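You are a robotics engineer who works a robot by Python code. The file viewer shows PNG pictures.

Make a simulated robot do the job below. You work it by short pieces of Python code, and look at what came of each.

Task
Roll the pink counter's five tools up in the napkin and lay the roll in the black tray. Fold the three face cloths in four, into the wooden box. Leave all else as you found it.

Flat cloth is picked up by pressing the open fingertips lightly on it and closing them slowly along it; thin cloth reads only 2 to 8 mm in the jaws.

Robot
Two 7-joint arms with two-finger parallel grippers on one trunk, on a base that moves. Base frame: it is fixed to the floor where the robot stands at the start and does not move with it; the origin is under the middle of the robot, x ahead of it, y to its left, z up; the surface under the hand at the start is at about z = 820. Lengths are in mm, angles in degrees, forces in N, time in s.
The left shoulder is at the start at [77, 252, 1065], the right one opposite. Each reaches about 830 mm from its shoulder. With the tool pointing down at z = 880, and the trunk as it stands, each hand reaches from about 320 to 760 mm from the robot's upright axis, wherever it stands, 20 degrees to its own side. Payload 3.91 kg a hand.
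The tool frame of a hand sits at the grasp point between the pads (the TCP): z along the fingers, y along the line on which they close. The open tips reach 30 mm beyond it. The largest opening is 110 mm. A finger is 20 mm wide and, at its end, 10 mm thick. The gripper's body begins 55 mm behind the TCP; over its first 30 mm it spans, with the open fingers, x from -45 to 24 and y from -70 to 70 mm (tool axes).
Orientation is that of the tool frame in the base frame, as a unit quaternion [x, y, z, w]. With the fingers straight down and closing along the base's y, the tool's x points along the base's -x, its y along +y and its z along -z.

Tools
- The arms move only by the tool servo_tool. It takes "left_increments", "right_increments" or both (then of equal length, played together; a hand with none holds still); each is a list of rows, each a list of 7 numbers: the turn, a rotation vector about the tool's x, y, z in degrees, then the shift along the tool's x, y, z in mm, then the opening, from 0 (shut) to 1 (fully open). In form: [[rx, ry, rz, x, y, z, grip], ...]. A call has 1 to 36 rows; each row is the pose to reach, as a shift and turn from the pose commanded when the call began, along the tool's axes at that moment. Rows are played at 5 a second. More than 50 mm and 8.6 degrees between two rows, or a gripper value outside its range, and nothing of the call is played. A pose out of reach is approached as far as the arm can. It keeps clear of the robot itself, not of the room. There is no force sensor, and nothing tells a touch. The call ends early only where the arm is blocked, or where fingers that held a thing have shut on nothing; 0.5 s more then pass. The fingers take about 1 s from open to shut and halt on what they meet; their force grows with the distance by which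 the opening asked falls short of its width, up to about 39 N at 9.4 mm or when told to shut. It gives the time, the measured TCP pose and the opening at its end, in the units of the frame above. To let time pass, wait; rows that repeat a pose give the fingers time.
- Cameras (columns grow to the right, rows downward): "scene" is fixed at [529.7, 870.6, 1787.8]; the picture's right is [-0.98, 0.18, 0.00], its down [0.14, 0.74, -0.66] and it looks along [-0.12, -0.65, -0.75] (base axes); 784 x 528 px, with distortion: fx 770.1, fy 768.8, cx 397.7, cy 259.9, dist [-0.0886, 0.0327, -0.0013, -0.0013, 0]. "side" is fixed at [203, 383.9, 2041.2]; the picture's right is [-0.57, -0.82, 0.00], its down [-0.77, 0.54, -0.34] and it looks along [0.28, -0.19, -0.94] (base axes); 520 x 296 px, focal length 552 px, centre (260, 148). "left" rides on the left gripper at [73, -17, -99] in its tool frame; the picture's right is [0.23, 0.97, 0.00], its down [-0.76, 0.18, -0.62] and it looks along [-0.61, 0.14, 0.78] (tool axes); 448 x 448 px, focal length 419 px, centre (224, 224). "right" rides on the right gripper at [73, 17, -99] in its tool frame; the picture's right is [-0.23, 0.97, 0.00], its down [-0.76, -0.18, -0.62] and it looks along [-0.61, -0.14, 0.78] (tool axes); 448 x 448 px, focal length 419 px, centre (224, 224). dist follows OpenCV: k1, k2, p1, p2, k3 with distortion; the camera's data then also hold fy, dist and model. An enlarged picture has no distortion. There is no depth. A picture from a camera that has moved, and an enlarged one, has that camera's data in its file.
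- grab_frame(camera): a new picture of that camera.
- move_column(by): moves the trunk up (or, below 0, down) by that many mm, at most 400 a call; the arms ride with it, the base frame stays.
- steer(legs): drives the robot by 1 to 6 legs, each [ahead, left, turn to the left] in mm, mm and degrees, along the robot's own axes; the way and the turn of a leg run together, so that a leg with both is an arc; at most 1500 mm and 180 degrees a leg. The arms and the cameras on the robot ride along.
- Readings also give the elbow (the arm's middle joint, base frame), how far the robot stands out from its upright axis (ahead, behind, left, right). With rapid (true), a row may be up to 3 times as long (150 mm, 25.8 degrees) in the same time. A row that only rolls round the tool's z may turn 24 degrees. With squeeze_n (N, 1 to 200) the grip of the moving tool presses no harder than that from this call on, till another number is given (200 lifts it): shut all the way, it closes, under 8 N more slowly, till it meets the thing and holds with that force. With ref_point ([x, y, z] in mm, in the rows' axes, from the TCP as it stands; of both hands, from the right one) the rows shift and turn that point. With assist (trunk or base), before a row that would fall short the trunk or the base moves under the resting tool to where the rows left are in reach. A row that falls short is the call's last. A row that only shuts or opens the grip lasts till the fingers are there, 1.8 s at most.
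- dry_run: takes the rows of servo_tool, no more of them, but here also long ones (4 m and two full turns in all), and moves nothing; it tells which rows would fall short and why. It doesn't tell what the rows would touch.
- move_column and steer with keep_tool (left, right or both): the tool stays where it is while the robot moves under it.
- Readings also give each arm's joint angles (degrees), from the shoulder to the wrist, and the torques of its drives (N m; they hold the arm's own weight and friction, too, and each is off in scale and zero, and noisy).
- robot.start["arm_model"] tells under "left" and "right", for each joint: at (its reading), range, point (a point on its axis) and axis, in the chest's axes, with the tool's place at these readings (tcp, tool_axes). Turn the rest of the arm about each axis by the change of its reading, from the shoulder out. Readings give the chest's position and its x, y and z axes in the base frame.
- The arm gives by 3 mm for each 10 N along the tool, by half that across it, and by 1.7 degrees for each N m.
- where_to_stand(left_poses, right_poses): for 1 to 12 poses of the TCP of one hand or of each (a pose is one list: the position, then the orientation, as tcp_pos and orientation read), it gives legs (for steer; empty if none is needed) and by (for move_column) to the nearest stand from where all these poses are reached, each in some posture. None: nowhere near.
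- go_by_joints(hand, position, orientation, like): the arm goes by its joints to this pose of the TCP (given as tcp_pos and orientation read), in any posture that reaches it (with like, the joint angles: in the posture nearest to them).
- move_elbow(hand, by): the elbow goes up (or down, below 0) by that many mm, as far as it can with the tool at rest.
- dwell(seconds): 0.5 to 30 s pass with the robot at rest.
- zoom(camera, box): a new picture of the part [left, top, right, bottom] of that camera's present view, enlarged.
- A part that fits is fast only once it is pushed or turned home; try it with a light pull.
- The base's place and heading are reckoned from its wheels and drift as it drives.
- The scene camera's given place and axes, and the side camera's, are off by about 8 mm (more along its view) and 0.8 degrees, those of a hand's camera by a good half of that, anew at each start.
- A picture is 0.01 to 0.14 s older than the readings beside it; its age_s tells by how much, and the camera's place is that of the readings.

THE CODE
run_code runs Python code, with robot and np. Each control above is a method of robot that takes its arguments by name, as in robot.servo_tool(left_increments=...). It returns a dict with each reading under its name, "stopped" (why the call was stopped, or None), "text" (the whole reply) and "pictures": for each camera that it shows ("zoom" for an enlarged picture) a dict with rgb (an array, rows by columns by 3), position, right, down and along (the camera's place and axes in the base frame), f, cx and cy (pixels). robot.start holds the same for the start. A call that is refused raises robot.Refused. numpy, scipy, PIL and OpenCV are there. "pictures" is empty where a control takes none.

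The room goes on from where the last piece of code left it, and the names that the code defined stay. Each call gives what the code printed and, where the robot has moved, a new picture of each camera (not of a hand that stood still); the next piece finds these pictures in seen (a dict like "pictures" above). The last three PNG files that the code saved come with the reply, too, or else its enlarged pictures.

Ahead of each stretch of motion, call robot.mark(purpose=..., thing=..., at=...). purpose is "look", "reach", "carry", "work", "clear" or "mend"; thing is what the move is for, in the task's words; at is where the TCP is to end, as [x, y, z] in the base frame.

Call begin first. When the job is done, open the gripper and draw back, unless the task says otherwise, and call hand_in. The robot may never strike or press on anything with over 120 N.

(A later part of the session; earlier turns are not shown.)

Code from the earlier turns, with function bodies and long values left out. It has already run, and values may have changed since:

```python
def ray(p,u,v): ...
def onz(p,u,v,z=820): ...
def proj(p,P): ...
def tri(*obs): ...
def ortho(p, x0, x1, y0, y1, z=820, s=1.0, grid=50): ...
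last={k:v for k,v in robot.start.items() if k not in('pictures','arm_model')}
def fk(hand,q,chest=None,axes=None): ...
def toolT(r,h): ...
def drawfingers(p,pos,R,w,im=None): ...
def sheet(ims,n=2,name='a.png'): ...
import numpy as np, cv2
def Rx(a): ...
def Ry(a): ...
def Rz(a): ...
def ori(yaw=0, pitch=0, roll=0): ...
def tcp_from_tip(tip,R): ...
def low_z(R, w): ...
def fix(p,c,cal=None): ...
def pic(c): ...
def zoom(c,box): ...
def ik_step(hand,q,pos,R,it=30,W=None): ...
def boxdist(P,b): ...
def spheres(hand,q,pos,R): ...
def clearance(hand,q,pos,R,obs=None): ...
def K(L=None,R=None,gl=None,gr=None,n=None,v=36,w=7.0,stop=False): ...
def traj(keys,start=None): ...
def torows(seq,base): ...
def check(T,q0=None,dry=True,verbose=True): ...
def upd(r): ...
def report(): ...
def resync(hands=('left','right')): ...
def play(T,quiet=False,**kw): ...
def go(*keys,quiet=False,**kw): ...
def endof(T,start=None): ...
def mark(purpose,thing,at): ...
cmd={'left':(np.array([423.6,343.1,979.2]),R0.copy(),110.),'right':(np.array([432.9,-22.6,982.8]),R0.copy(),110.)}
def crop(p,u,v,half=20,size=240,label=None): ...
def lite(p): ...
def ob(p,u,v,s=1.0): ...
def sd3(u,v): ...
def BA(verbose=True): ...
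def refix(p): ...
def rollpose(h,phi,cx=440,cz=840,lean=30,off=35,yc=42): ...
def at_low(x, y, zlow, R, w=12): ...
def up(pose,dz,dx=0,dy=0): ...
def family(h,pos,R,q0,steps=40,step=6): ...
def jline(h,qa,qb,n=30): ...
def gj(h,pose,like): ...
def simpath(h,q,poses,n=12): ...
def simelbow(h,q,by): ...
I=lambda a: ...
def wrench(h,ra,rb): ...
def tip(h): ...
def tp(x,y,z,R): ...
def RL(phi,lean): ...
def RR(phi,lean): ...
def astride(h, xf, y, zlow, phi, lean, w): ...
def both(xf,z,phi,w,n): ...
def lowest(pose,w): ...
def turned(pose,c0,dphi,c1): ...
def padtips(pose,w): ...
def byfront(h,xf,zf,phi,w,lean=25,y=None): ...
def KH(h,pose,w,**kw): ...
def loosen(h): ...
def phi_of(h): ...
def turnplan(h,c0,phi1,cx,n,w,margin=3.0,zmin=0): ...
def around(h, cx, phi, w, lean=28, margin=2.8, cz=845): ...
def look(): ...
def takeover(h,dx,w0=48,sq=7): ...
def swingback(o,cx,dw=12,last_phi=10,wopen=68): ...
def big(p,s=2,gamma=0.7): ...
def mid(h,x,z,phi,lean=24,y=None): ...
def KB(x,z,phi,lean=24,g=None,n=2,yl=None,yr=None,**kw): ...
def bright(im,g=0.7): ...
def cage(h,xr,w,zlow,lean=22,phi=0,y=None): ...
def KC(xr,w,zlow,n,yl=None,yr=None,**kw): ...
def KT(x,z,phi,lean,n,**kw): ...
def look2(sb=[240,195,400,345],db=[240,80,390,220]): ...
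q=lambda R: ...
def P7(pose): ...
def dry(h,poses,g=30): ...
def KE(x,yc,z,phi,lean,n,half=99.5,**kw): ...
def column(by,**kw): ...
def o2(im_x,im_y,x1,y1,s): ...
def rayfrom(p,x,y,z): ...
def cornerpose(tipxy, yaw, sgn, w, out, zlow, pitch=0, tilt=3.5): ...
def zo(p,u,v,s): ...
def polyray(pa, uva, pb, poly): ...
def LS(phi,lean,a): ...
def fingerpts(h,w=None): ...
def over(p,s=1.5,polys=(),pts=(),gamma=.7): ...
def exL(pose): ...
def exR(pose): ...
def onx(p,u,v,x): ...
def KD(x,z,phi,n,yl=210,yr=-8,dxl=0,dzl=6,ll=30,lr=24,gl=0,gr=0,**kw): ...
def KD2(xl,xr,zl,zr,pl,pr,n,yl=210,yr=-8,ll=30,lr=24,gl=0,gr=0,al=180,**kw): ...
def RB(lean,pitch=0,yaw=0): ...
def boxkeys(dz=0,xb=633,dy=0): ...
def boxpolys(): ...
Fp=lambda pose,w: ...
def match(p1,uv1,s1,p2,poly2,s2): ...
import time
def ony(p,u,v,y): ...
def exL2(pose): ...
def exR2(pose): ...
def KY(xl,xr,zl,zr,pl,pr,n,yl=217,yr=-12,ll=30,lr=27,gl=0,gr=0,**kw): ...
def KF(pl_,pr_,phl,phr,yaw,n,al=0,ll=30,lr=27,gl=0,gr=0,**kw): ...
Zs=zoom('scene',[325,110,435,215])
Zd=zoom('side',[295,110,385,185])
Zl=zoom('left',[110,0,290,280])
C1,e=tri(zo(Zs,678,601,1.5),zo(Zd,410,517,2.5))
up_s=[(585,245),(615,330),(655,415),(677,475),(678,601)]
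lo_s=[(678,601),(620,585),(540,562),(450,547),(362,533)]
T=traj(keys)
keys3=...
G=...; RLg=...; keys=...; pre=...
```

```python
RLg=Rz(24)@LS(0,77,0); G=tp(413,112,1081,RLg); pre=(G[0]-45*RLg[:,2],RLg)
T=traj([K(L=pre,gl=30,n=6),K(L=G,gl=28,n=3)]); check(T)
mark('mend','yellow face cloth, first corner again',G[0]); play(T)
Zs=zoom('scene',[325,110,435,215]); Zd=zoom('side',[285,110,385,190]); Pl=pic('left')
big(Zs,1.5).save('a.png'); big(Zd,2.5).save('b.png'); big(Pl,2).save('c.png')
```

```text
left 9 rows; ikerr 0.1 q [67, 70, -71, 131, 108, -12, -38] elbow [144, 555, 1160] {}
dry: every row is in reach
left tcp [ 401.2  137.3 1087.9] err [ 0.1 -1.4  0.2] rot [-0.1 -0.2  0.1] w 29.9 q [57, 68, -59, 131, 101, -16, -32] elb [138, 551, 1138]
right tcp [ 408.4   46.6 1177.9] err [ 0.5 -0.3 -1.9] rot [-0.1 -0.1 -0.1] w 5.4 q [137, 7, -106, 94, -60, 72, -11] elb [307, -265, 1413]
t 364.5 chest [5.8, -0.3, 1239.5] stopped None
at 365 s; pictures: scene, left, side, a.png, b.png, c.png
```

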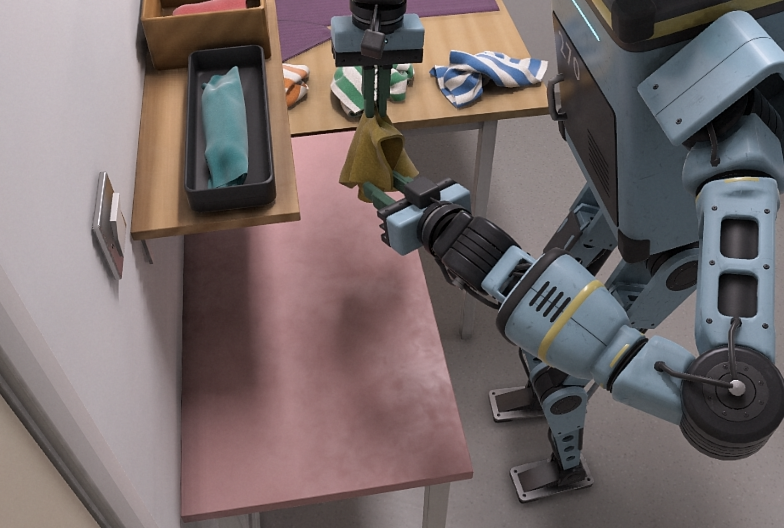

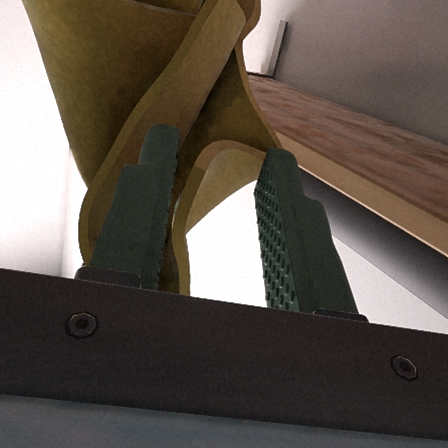

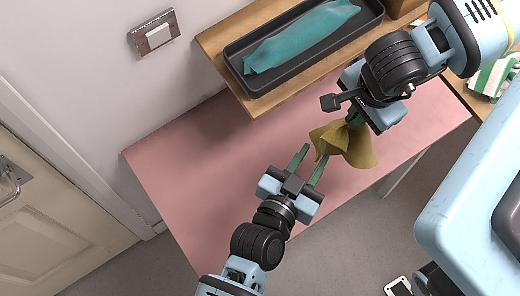

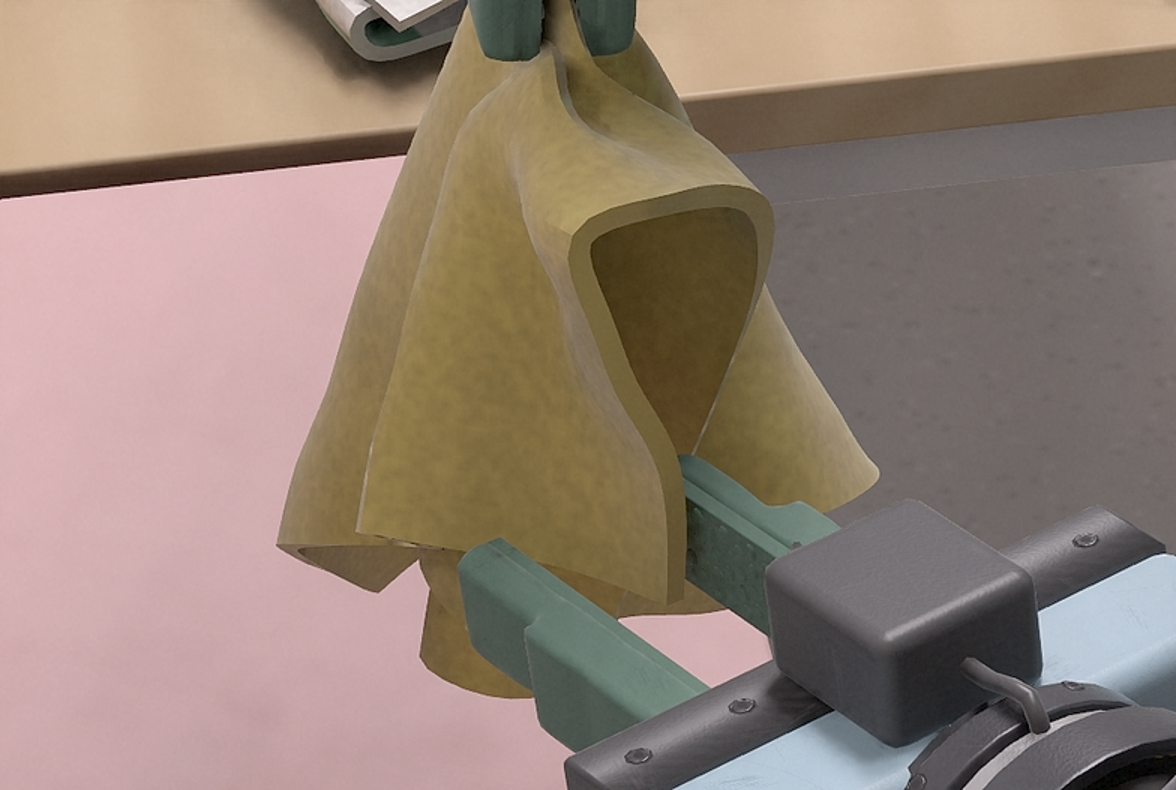

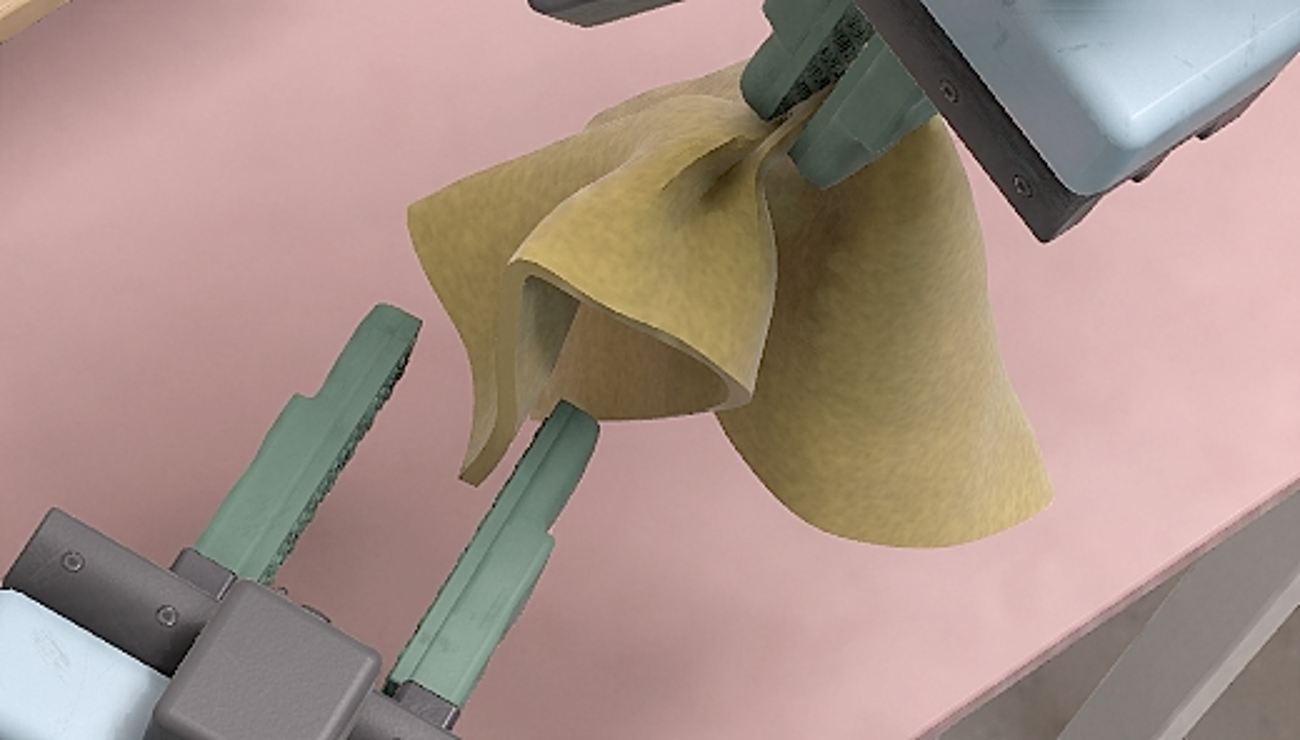

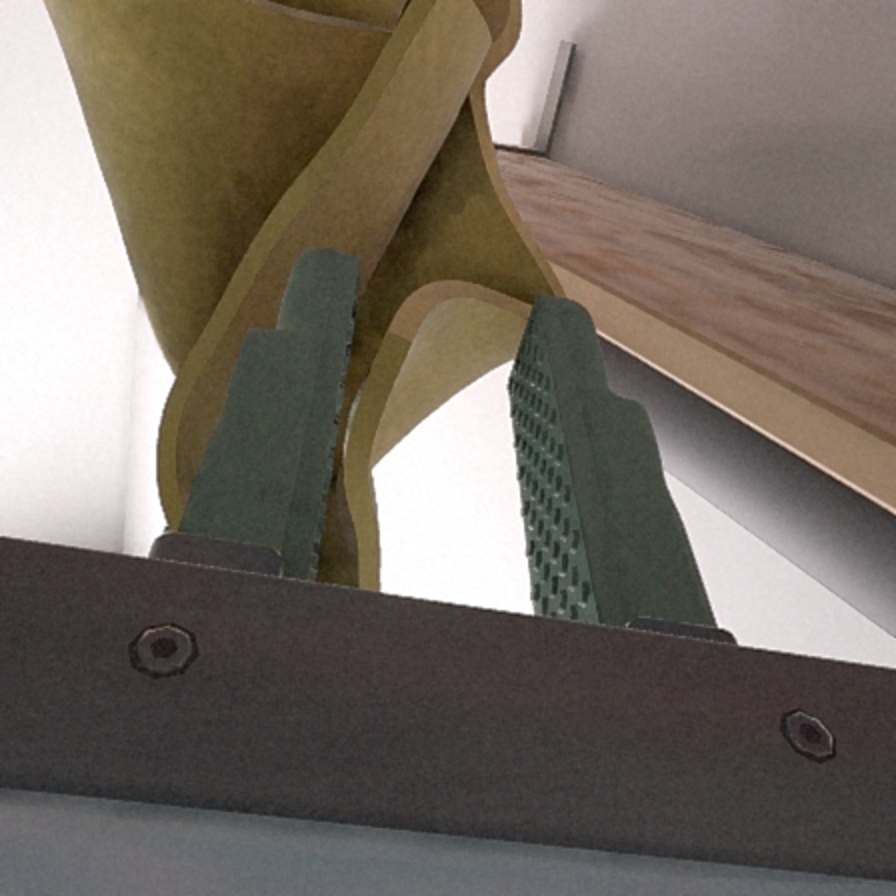

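```python
X,e=tri(zo(Zs,676,601,1.5),zo(Zd,470,483,2.5),zo(Pl,398,335,2)); p=np.array(last['left_tcp_pos']); R=cmd['left'][1]
print(X,e,R.T@(X-p))
# the same with the finger tips as seen, to cancel offsets
f1,e1_=tri(zo(Zs,500,539,1.5),zo(Zd,420,320,2.5)); f2,e2_=tri(zo(Zs,680,457,1.5),zo(Zd,562,402,2.5))
print(R.T@(f1-p),e1_,R.T@(f2-p),e2_, R.T@(tri(zo(Zs,676,601,1.5),zo(Zd,470,483,2.5))[0]-p))
```

```text
[ 399.8  127.8 1077. ] [2.6, 0.8, 3.2] [ 8.8 -5.1 10.3]
[-5.6 20.6 28.6] [0.4, 0.4] [-10.7 -13.5  23.8] [1.3, 1.3] [10.8 -3.8 11.7]
at 365 s; pictures: none, as the robot has not moved
```

```python
play(traj([K(L=G,gl=0,n=4),K(L=G,gl=0,n=1)]),squeeze_n=30)
assert 1.5<last['left_gripper_width']<4
keysA=[K(L=tp(414,124,1150,Rz(12)@LS(-3,44,0)),R=tp(408,48,1140,RR(-3,36)),gl=0,gr=0,n=6),K(L=tp(412,130,1208,LS(-8,9,0)),R=tp(408,62,1130,RR(-2,62)),gl=0,gr=0,n=6)]
T=traj(keysA); check(T)
print([round(np.linalg.norm(a[0]+30*a[1][:,2]-b[0]-30*b[1][:,2])) for a,b in zip(T['left'],T['right'])])
mark('mend','yellow face cloth, hand over',T['left'][-1][0]); play(T)
big(zoom('scene',[300,80,470,260]),1.3).save('a.png'); sheet([big(pic('left'),1.5),big(pic('right'),1.5)],2,'c.png')
```

```text
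left tcp [ 400.3  138.  1087.7] err [-0.8 -0.7 -0. ] rot [-0.2 -0.1  0.2] w 2.7 q [57, 68, -59, 131, 101, -16, -32] elb [137, 552, 1139]
right tcp [ 408.4   46.6 1177.9] err [ 0.5 -0.3 -1.9] rot [-0.1 -0.1 -0.1] w 5.4 q [137, 7, -106, 94, -60, 72, -11] elb [308, -265, 1413]
t 366.7 chest [5.6, -0.2, 1239.5] stopped None
left 12 rows; ikerr 0.1 q [114, 38, -68, 111, 103, -102, -14] elbow [299, 433, 1295] {}
right 12 rows; ikerr 0.0 q [108, 36, -96, 114, -64, 26, -29] elbow [310, -425, 1256] {}
dry: every row is in reach
[87, 82, 77, 75, 75, 77, 79, 82, 87, 94, 100, 104]
left tcp [ 407.8  134.  1237. ] err [-0.1 -0.7 -0.3] rot [0.2 0.2 0.4] w 2.7 q [113, 37, -67, 111, 102, -103, -13] elb [301, 431, 1293]
right tcp [ 407.7   34.6 1142.5] err [ 0.2 -0.9 -1.6] rot [-0.1 -0.4 -0. ] w 5.4 q [108, 36, -96, 114, -65, 26, -28] elb [309, -426, 1256]
t 369.5 chest [5.1, -0.6, 1240.3] stopped None
at 371 s; pictures: scene, right, left, side, a.png, c.png
```

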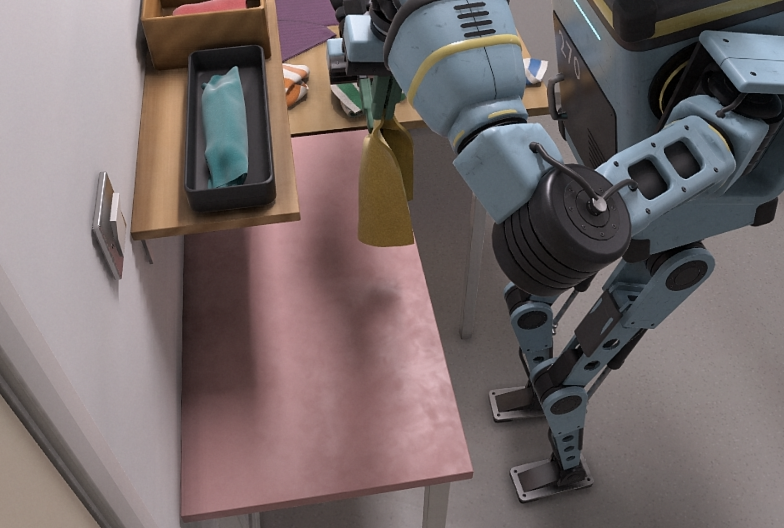

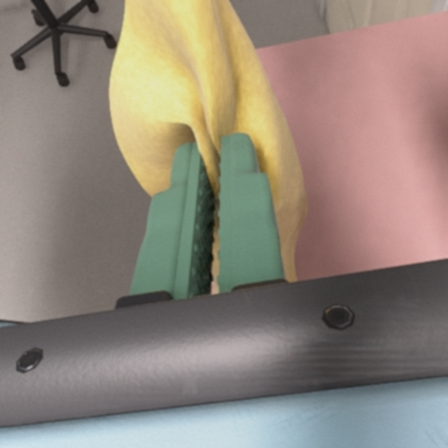

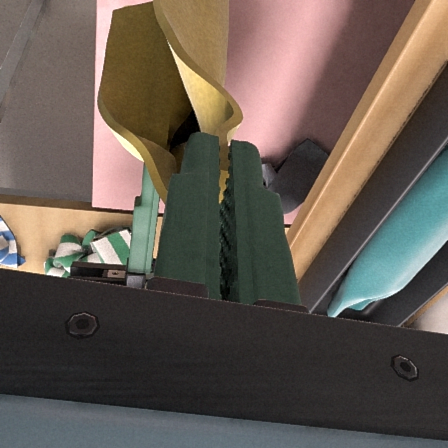

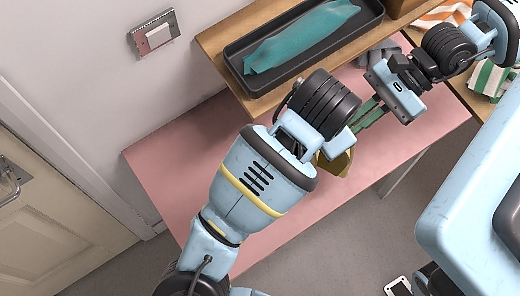

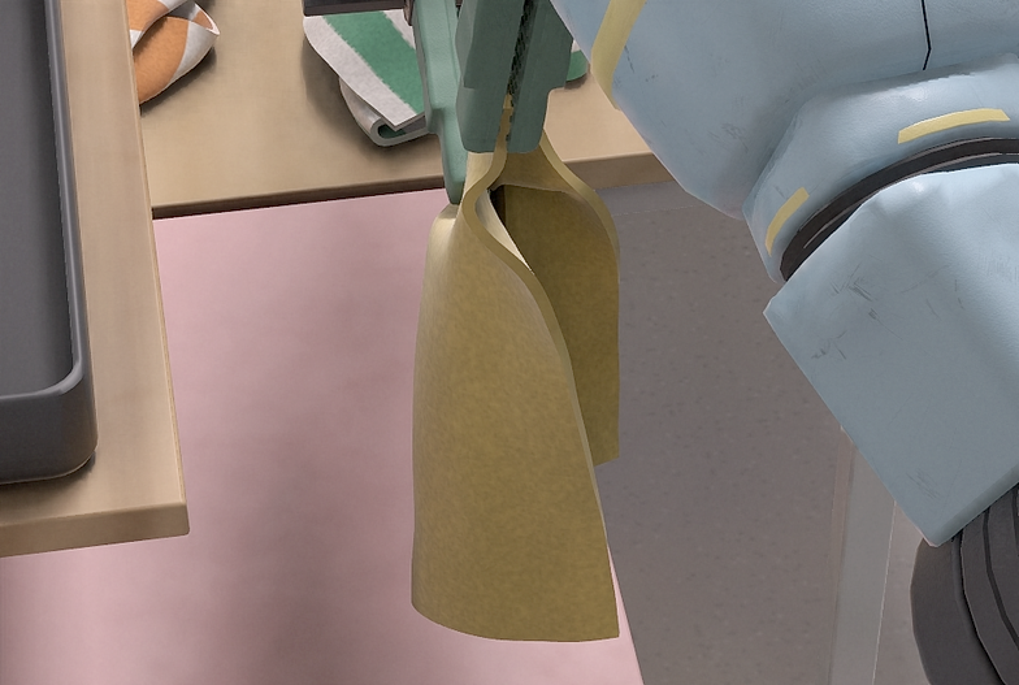

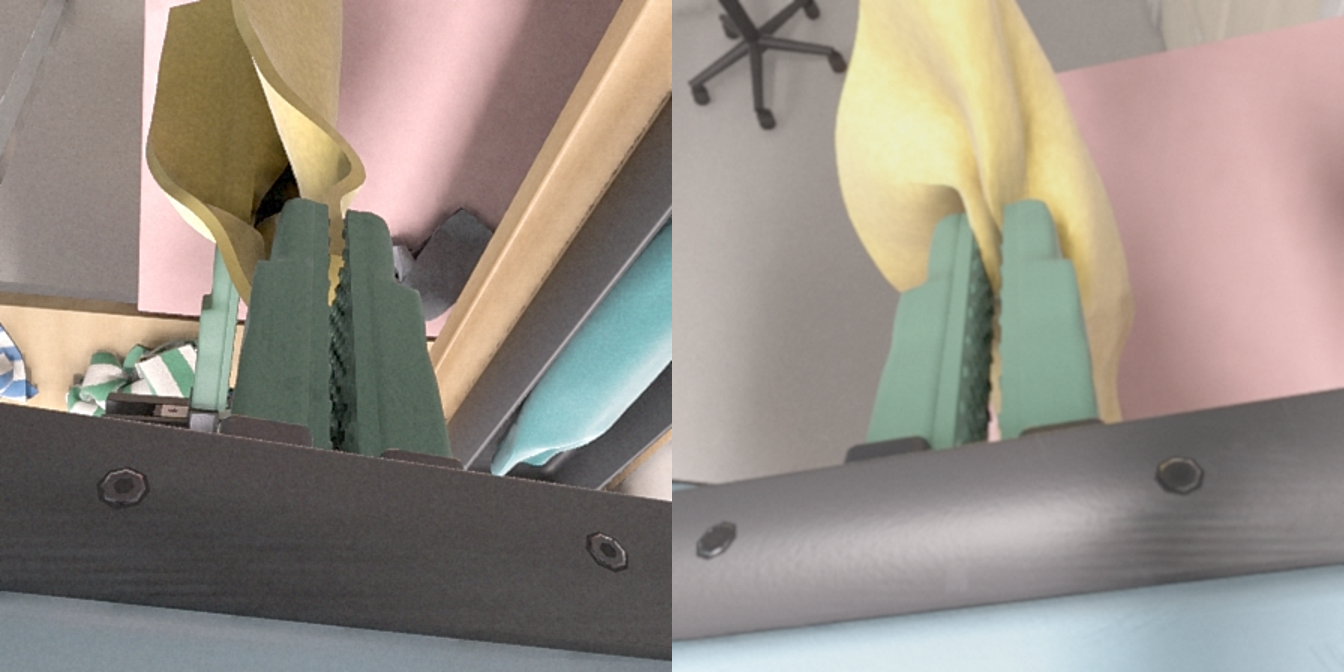

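```python
loosen('right')
keys=[K(R=tp(408,58,1130,RR(-2,62)),gr=24,n=2),K(R=tp(408,0,1115,RR(-1,64)),gr=36,n=3),K(R=tp(408,-12,1025,RR(0,74)),gr=40,n=4)]
T=traj(keys); check(T)
mark('mend','yellow face cloth, second corner again',T['right'][-1][0]); play(T)
time.sleep(2.8)
Zs=zoom('scene',[310,110,470,310]); Zd=zoom('side',[270,105,390,215]); Pl=pic('left'); Pr=pic('right')
big(Zs,1.5).save('a.png'); big(Zd,2.5).save('b.png'); sheet([big(Pl,1.5),big(Pr,1.5)],2,'c.png')
```

```text
right 9 rows; ikerr 0.0 q [74, 48, -80, 111, -47, 30, -70] elbow [241, -480, 1121] {'shelf': (47, 'body', 5)}
dry: every row is in reach
left tcp [ 407.5  134.6 1237.9] err [-0.4 -0.1  0.6] rot [0.  0.1 0.4] w 2.7 q [114, 38, -68, 111, 103, -102, -13] elb [299, 433, 1297]
right tcp [ 408.6  -41.4 1031.4] err [ 0.6 -0.6 -1.9] rot [-0.2 -0.  -0.1] w 39.1 q [75, 48, -80, 111, -47, 30, -70] elb [241, -481, 1121]
t 373.4 chest [6.0, 0.1, 1239.2] stopped None
at 377 s; pictures: scene, right, side, a.png, b.png, c.png
```

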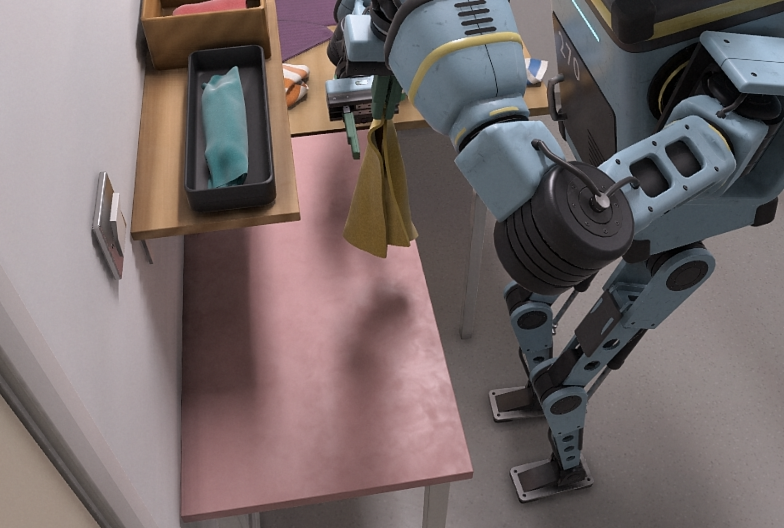

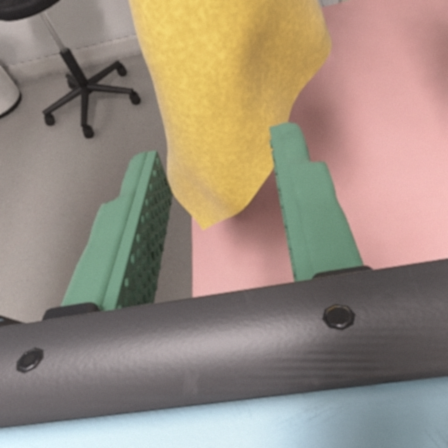

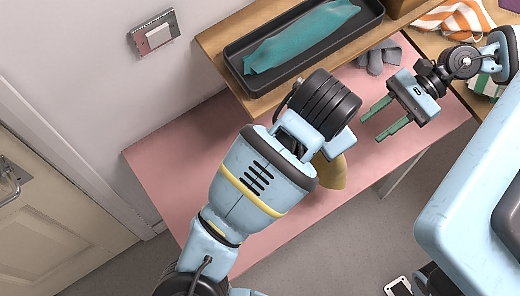

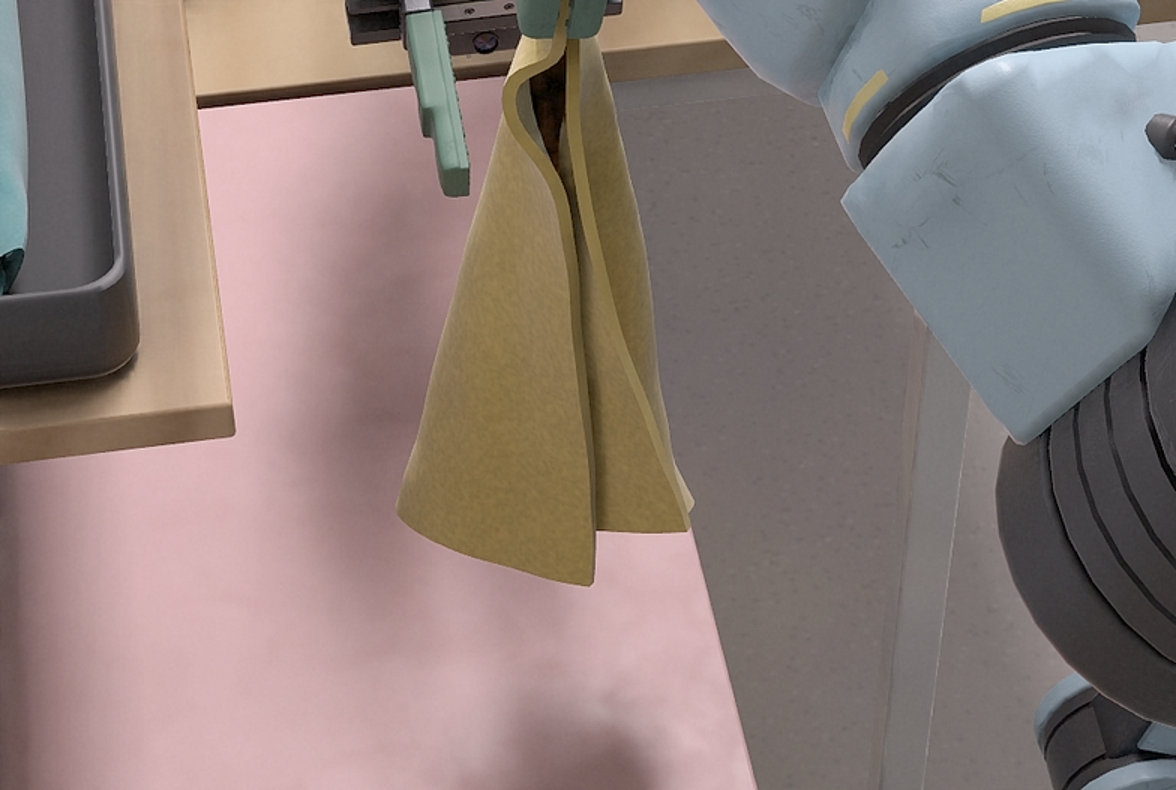

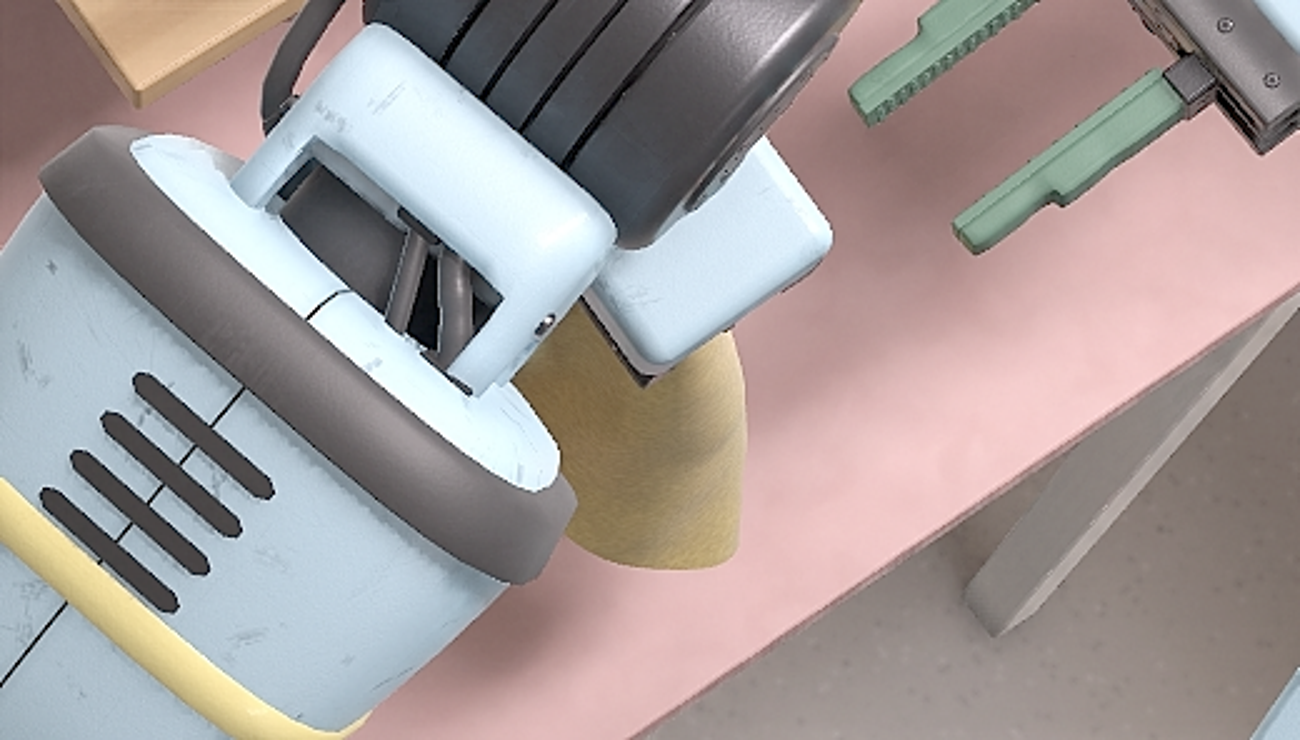

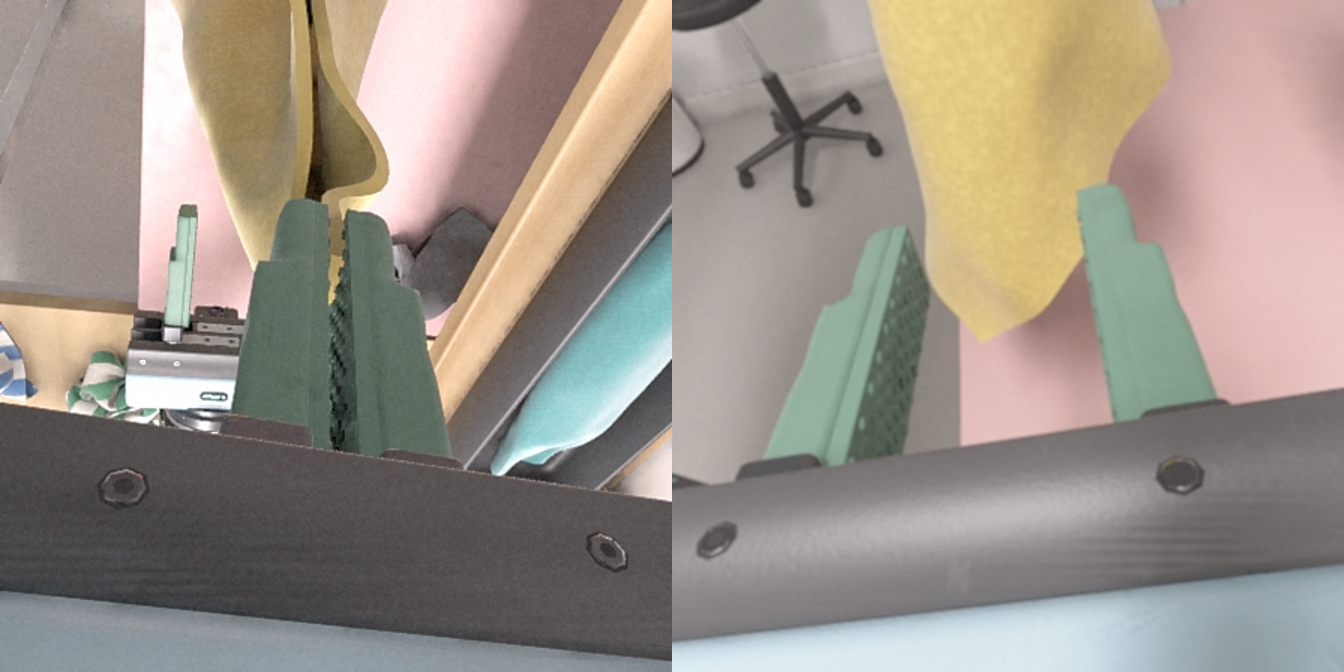

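```python
for z in (975,990,1005): print(onz(*zo(Zs,688,530,1.5),z),onz(*zo(Zs,592,585,1.5),z))
T=traj([K(L=tp(415,135,1208,LS(-8,10,90)),R=tp(402,-5,1005,RR(0,78)),gl=0,gr=38,n=13)]); check(T)
mark('mend','yellow face cloth, second corner again',T['right'][-1][0]); play(T)
time.sleep(2.8)
Zs=zoom('scene',[310,110,470,310]); Zd=zoom('side',[270,105,390,215]); Pl=pic('left'); Pr=pic('right')
big(Zs,1.5).save('a.png'); big(Zd,2.5).save('b.png'); sheet([big(Pl,1.5),big(Pr,1.5)],2,'c.png')
```

```text
[370.2 139.2 975. ] [408.9 159.8 975. ]
[373.  152.8 990. ] [411. 173. 990.]
[ 375.8  166.4 1005. ] [ 413.1  186.2 1005. ]
left 15 rows; ikerr 0.0 q [119, 40, -75, 111, 106, -97, 74] elbow [286, 445, 1315] {}
right 15 rows; ikerr 0.0 q [67, 47, -76, 109, -44, 30, -78] elbow [230, -473, 1090] {'shelf': (48, 'body', 0)}
dry: every row is in reach
left tcp [ 410.6  140.2 1236.6] err [-0.3 -0.  -0.7] rot [-0.1  0.2  0.2] w 2.7 q [119, 40, -74, 111, 106, -97, 74] elb [287, 445, 1313]
right tcp [ 402.3  -34.2 1009.6] err [ 0.3  0.1 -1.6] rot [-0.1 -0.1  0. ] w 39.1 q [66, 46, -76, 109, -44, 30, -78] elb [230, -473, 1089]
t 383.2 chest [6.0, 0.2, 1239.3] stopped None
at 384 s; pictures: scene, right, left, side, a.png, b.png, c.png
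```

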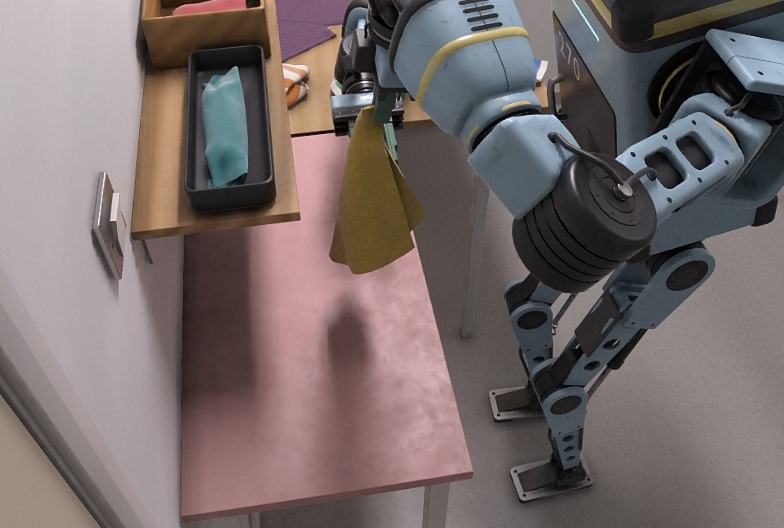

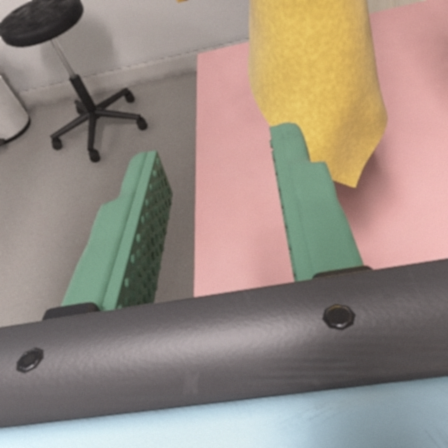

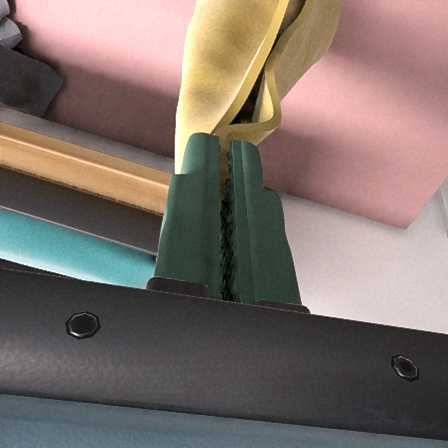

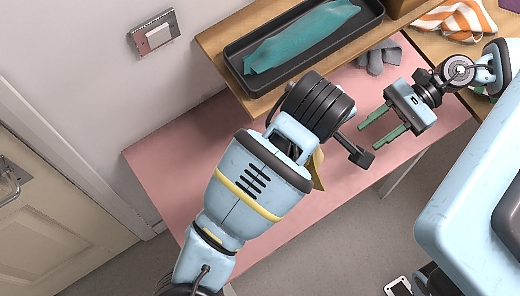

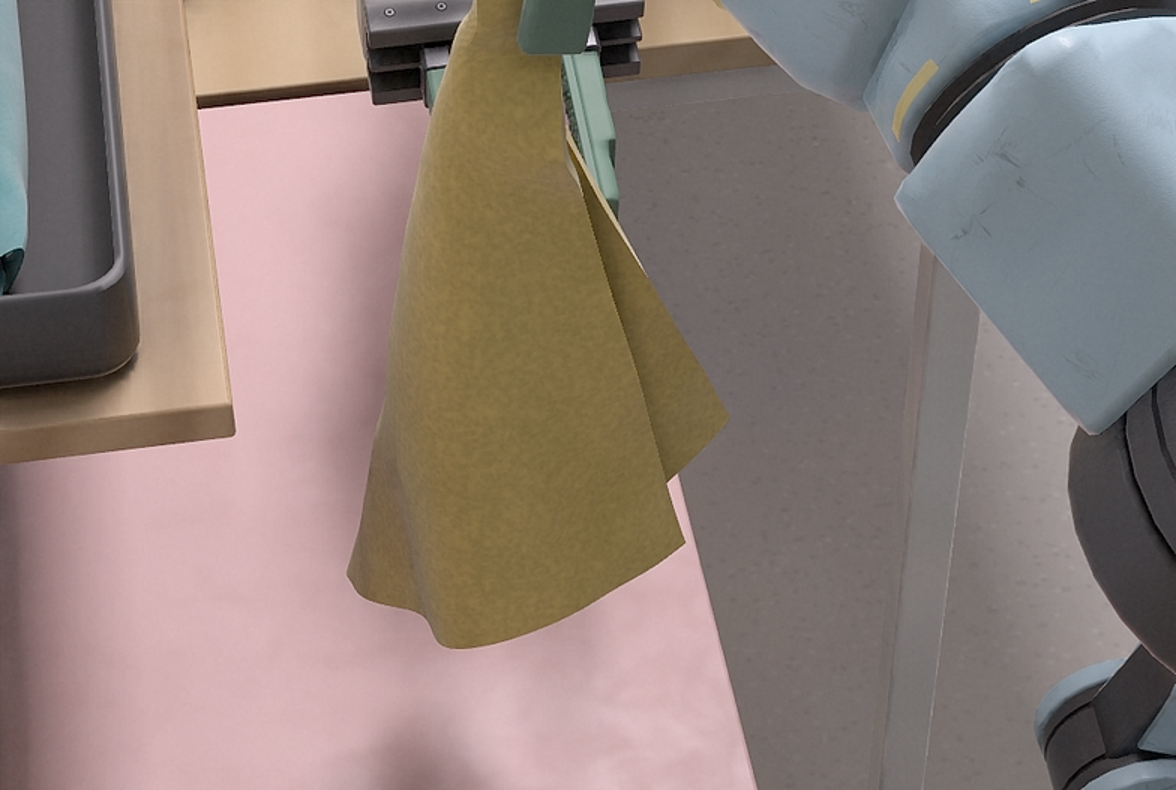

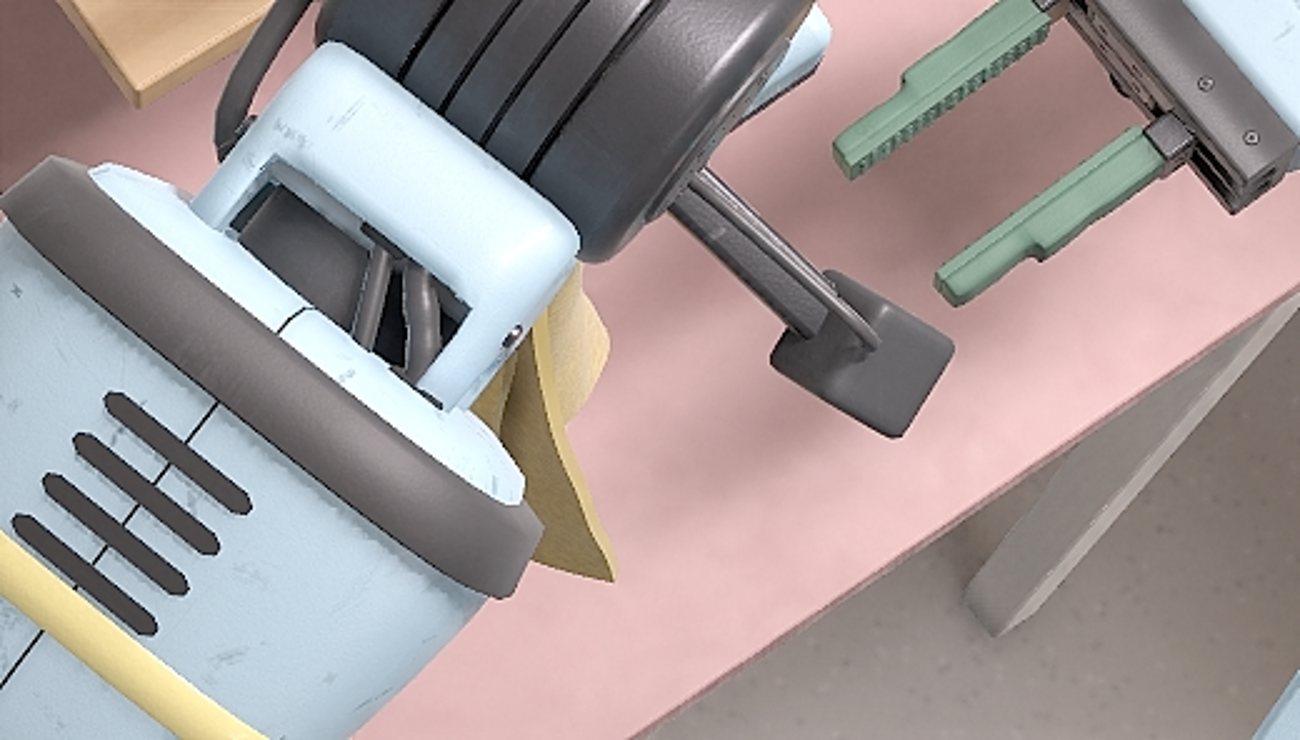

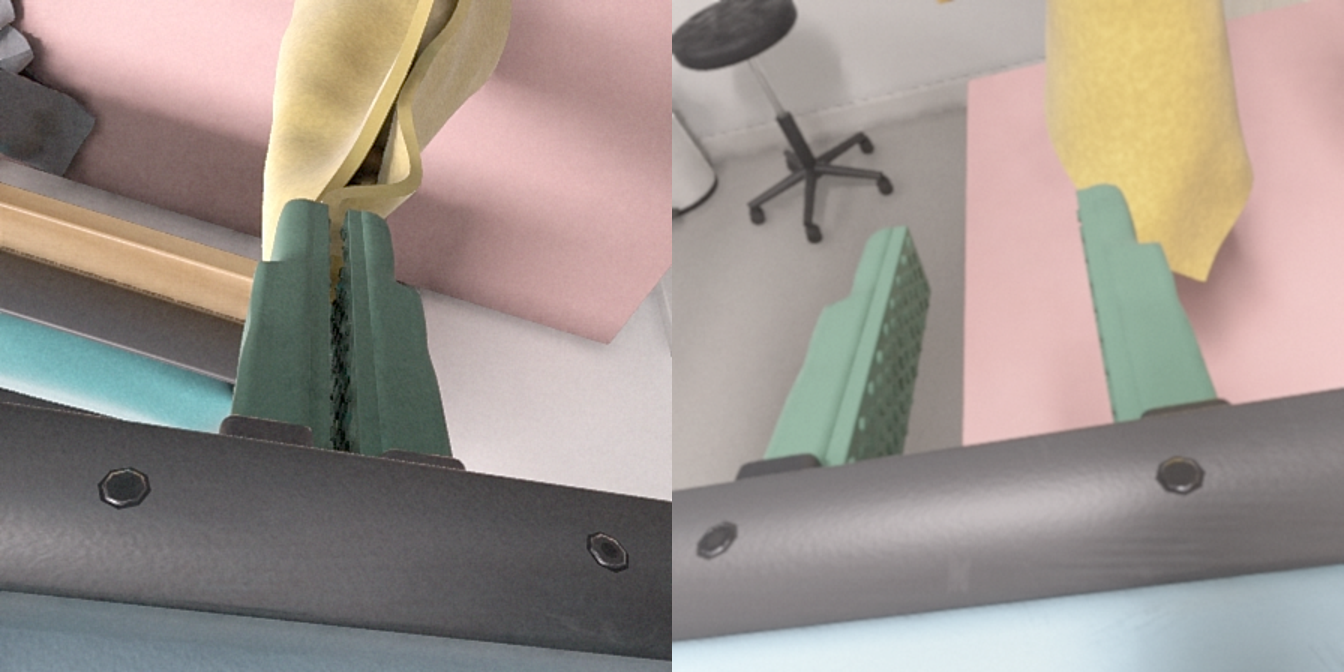

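```python
Zs=zoom('scene',[370,160,450,270]); Zd=zoom('side',[295,145,345,205]); Zr=zoom('right',[130,0,290,90])
big(Zs,1.5).save('a.png'); big(Zd,2.5).save('b.png'); big(Zr,1.2).save('c.png')
```

```text
at 384 s; pictures: a.png, b.png, c.png
```

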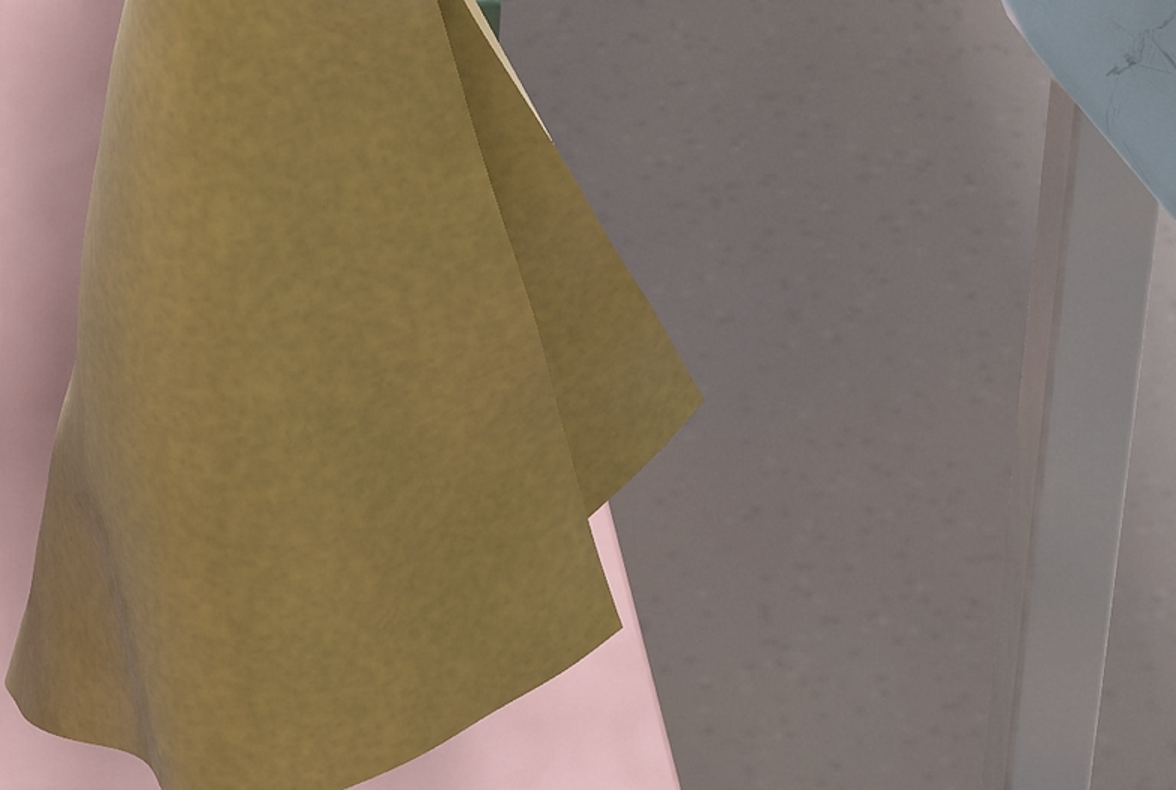

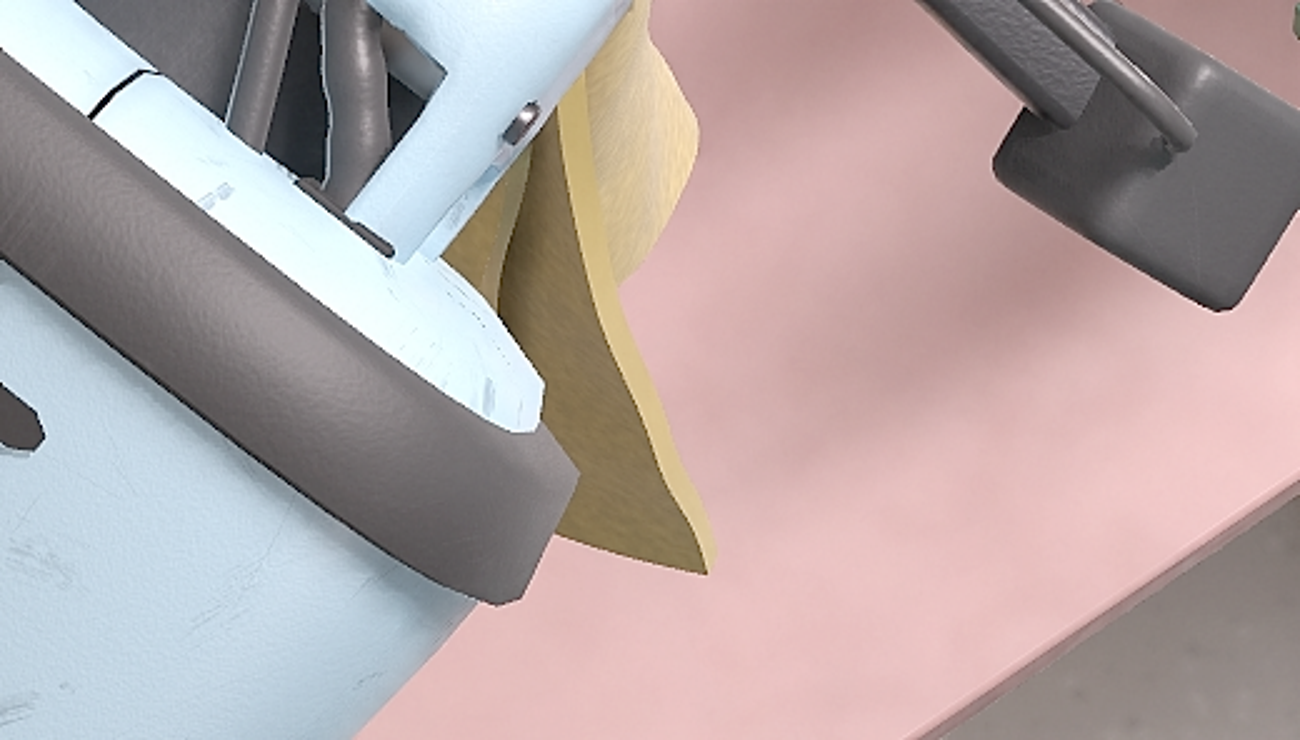

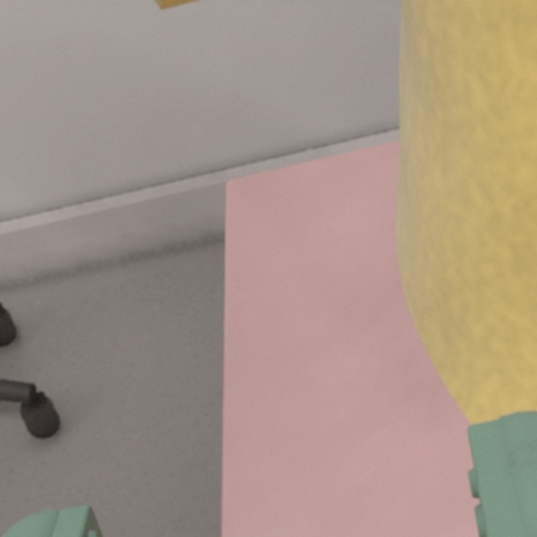

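```python
C4,e=tri(zo(Zs,704,399,1.5),zo(Zd,708,574,2.5)); print(C4,e,np.linalg.norm(C4-tip('left')))
print('corner2',tri(zo(Zs,622,627,1.5),zo(Zr,162,9,1.2)))
for uv in [(690,525),(660,470),(615,350),(585,240)]: print('upper',match(Zd,uv,2.5,Zs,[(704,399),(640,285),(552,140),(465,0)],1.5))
for uv in [(650,562),(600,548),(560,536)]: print('lower',match(Zd,uv,2.5,Zs,[(704,399),(650,460),(588,518),(530,565)],1.5))
```

```text
[ 354.2  134.3 1024.7] [0.8, 0.8] 193.1574828409547
corner2 (array([377.8, 163.8, 995. ]), [1.9, 1.9])
upper (array([ 359.4,  135.3, 1036.7]), 0.2)
upper (array([ 366.3,  138.5, 1055.3]), 0.2)
upper (array([ 379.3,  141.1, 1086.6]), 0.4)
upper (array([ 390.6,  141.5, 1112.9]), 0.2)
lower (array([ 359.4,  142. , 1029. ]), 0.0)
lower (array([ 366.3,  146. , 1024.4]), 0.0)
lower (array([ 371.7,  149.4, 1022.1]), 0.0)
at 384 s; pictures: none, as the robot has not moved
```

```python
spread=[K(L=tp(392,184,1180,LS(-6,17,45)),R=tp(385,70,1050,Rz(-14)@RR(-4,56)),gl=0,gr=0,n=8),K(L=tp(345,210,1098,LS(-3,22,0)),R=tp(347,0,1094,RR(-3,25)),gl=0,gr=0,n=9)]
for yw,ln in [(-35,86),(-28,86),(-42,86),(-35,78)]:
    Rg=Rz(yw)@RR(0,ln); G=tp(370.5,146,1033,Rg); pre=(G[0]-50*Rg[:,2],Rg)
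    keys=[K(R=pre,gr=32,n=6),K(R=G,gr=30,n=3)]
    print(yw,ln); check(traj(keys)); check(traj(keys+spread),dry=False)
print(last['stands out'])
```

```text
-35 86
right 9 rows; ikerr 0.2 q [83, 18, -108, 123, -31, -55, -82] elbow [327, -325, 1110] {}
dry: every row is in reach
left 26 rows; ikerr 0.2 q [95, 67, -66, 131, 105, -83, -25] elbow [180, 548, 1223] {}
right 26 rows; ikerr 0.2 q [166, 3, -146, 124, 8, 20, -70] elbow [201, -255, 1519] {}
-28 86
right 9 rows; ikerr 0.0 q [84, 21, -108, 121, -34, -44, -79] elbow [326, -342, 1120] {}
dry: every row is in reach
left 26 rows; ikerr 0.2 q [95, 67, -66, 131, 105, -83, -25] elbow [180, 548, 1223] {}
right 26 rows; ikerr 0.2 q [166, 4, -145, 124, 7, 20, -69] elbow [202, -257, 1518] {}
-42 86
right 10 rows; ikerr 0.1 q [80, 14, -108, 123, -30, -66, -85] elbow [324, -305, 1095] {}
dry: every row is in reach
left 27 rows; ikerr 0.2 q [95, 67, -66, 131, 105, -83, -25] elbow [180, 548, 1223] {}
right 27 rows; ikerr 0.1 q [166, 3, -146, 124, 10, 20, -72] elbow [200, -253, 1519] {}
-35 78
right 9 rows; ikerr 0.2 q [98, 13, -117, 125, -18, -60, -75] elbow [353, -298, 1190] {}
dry: every row is in reach
left 26 rows; ikerr 0.2 q [95, 67, -66, 131, 105, -83, -25] elbow [180, 548, 1223] {}
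right 26 rows; ikerr 0.2 q [165, 4, -145, 124, 4, 20, -66] elbow [205, -260, 1516] {}
[460.0, 280.0, 520.0, 550.0]
at 384 s; pictures: scene, side
```

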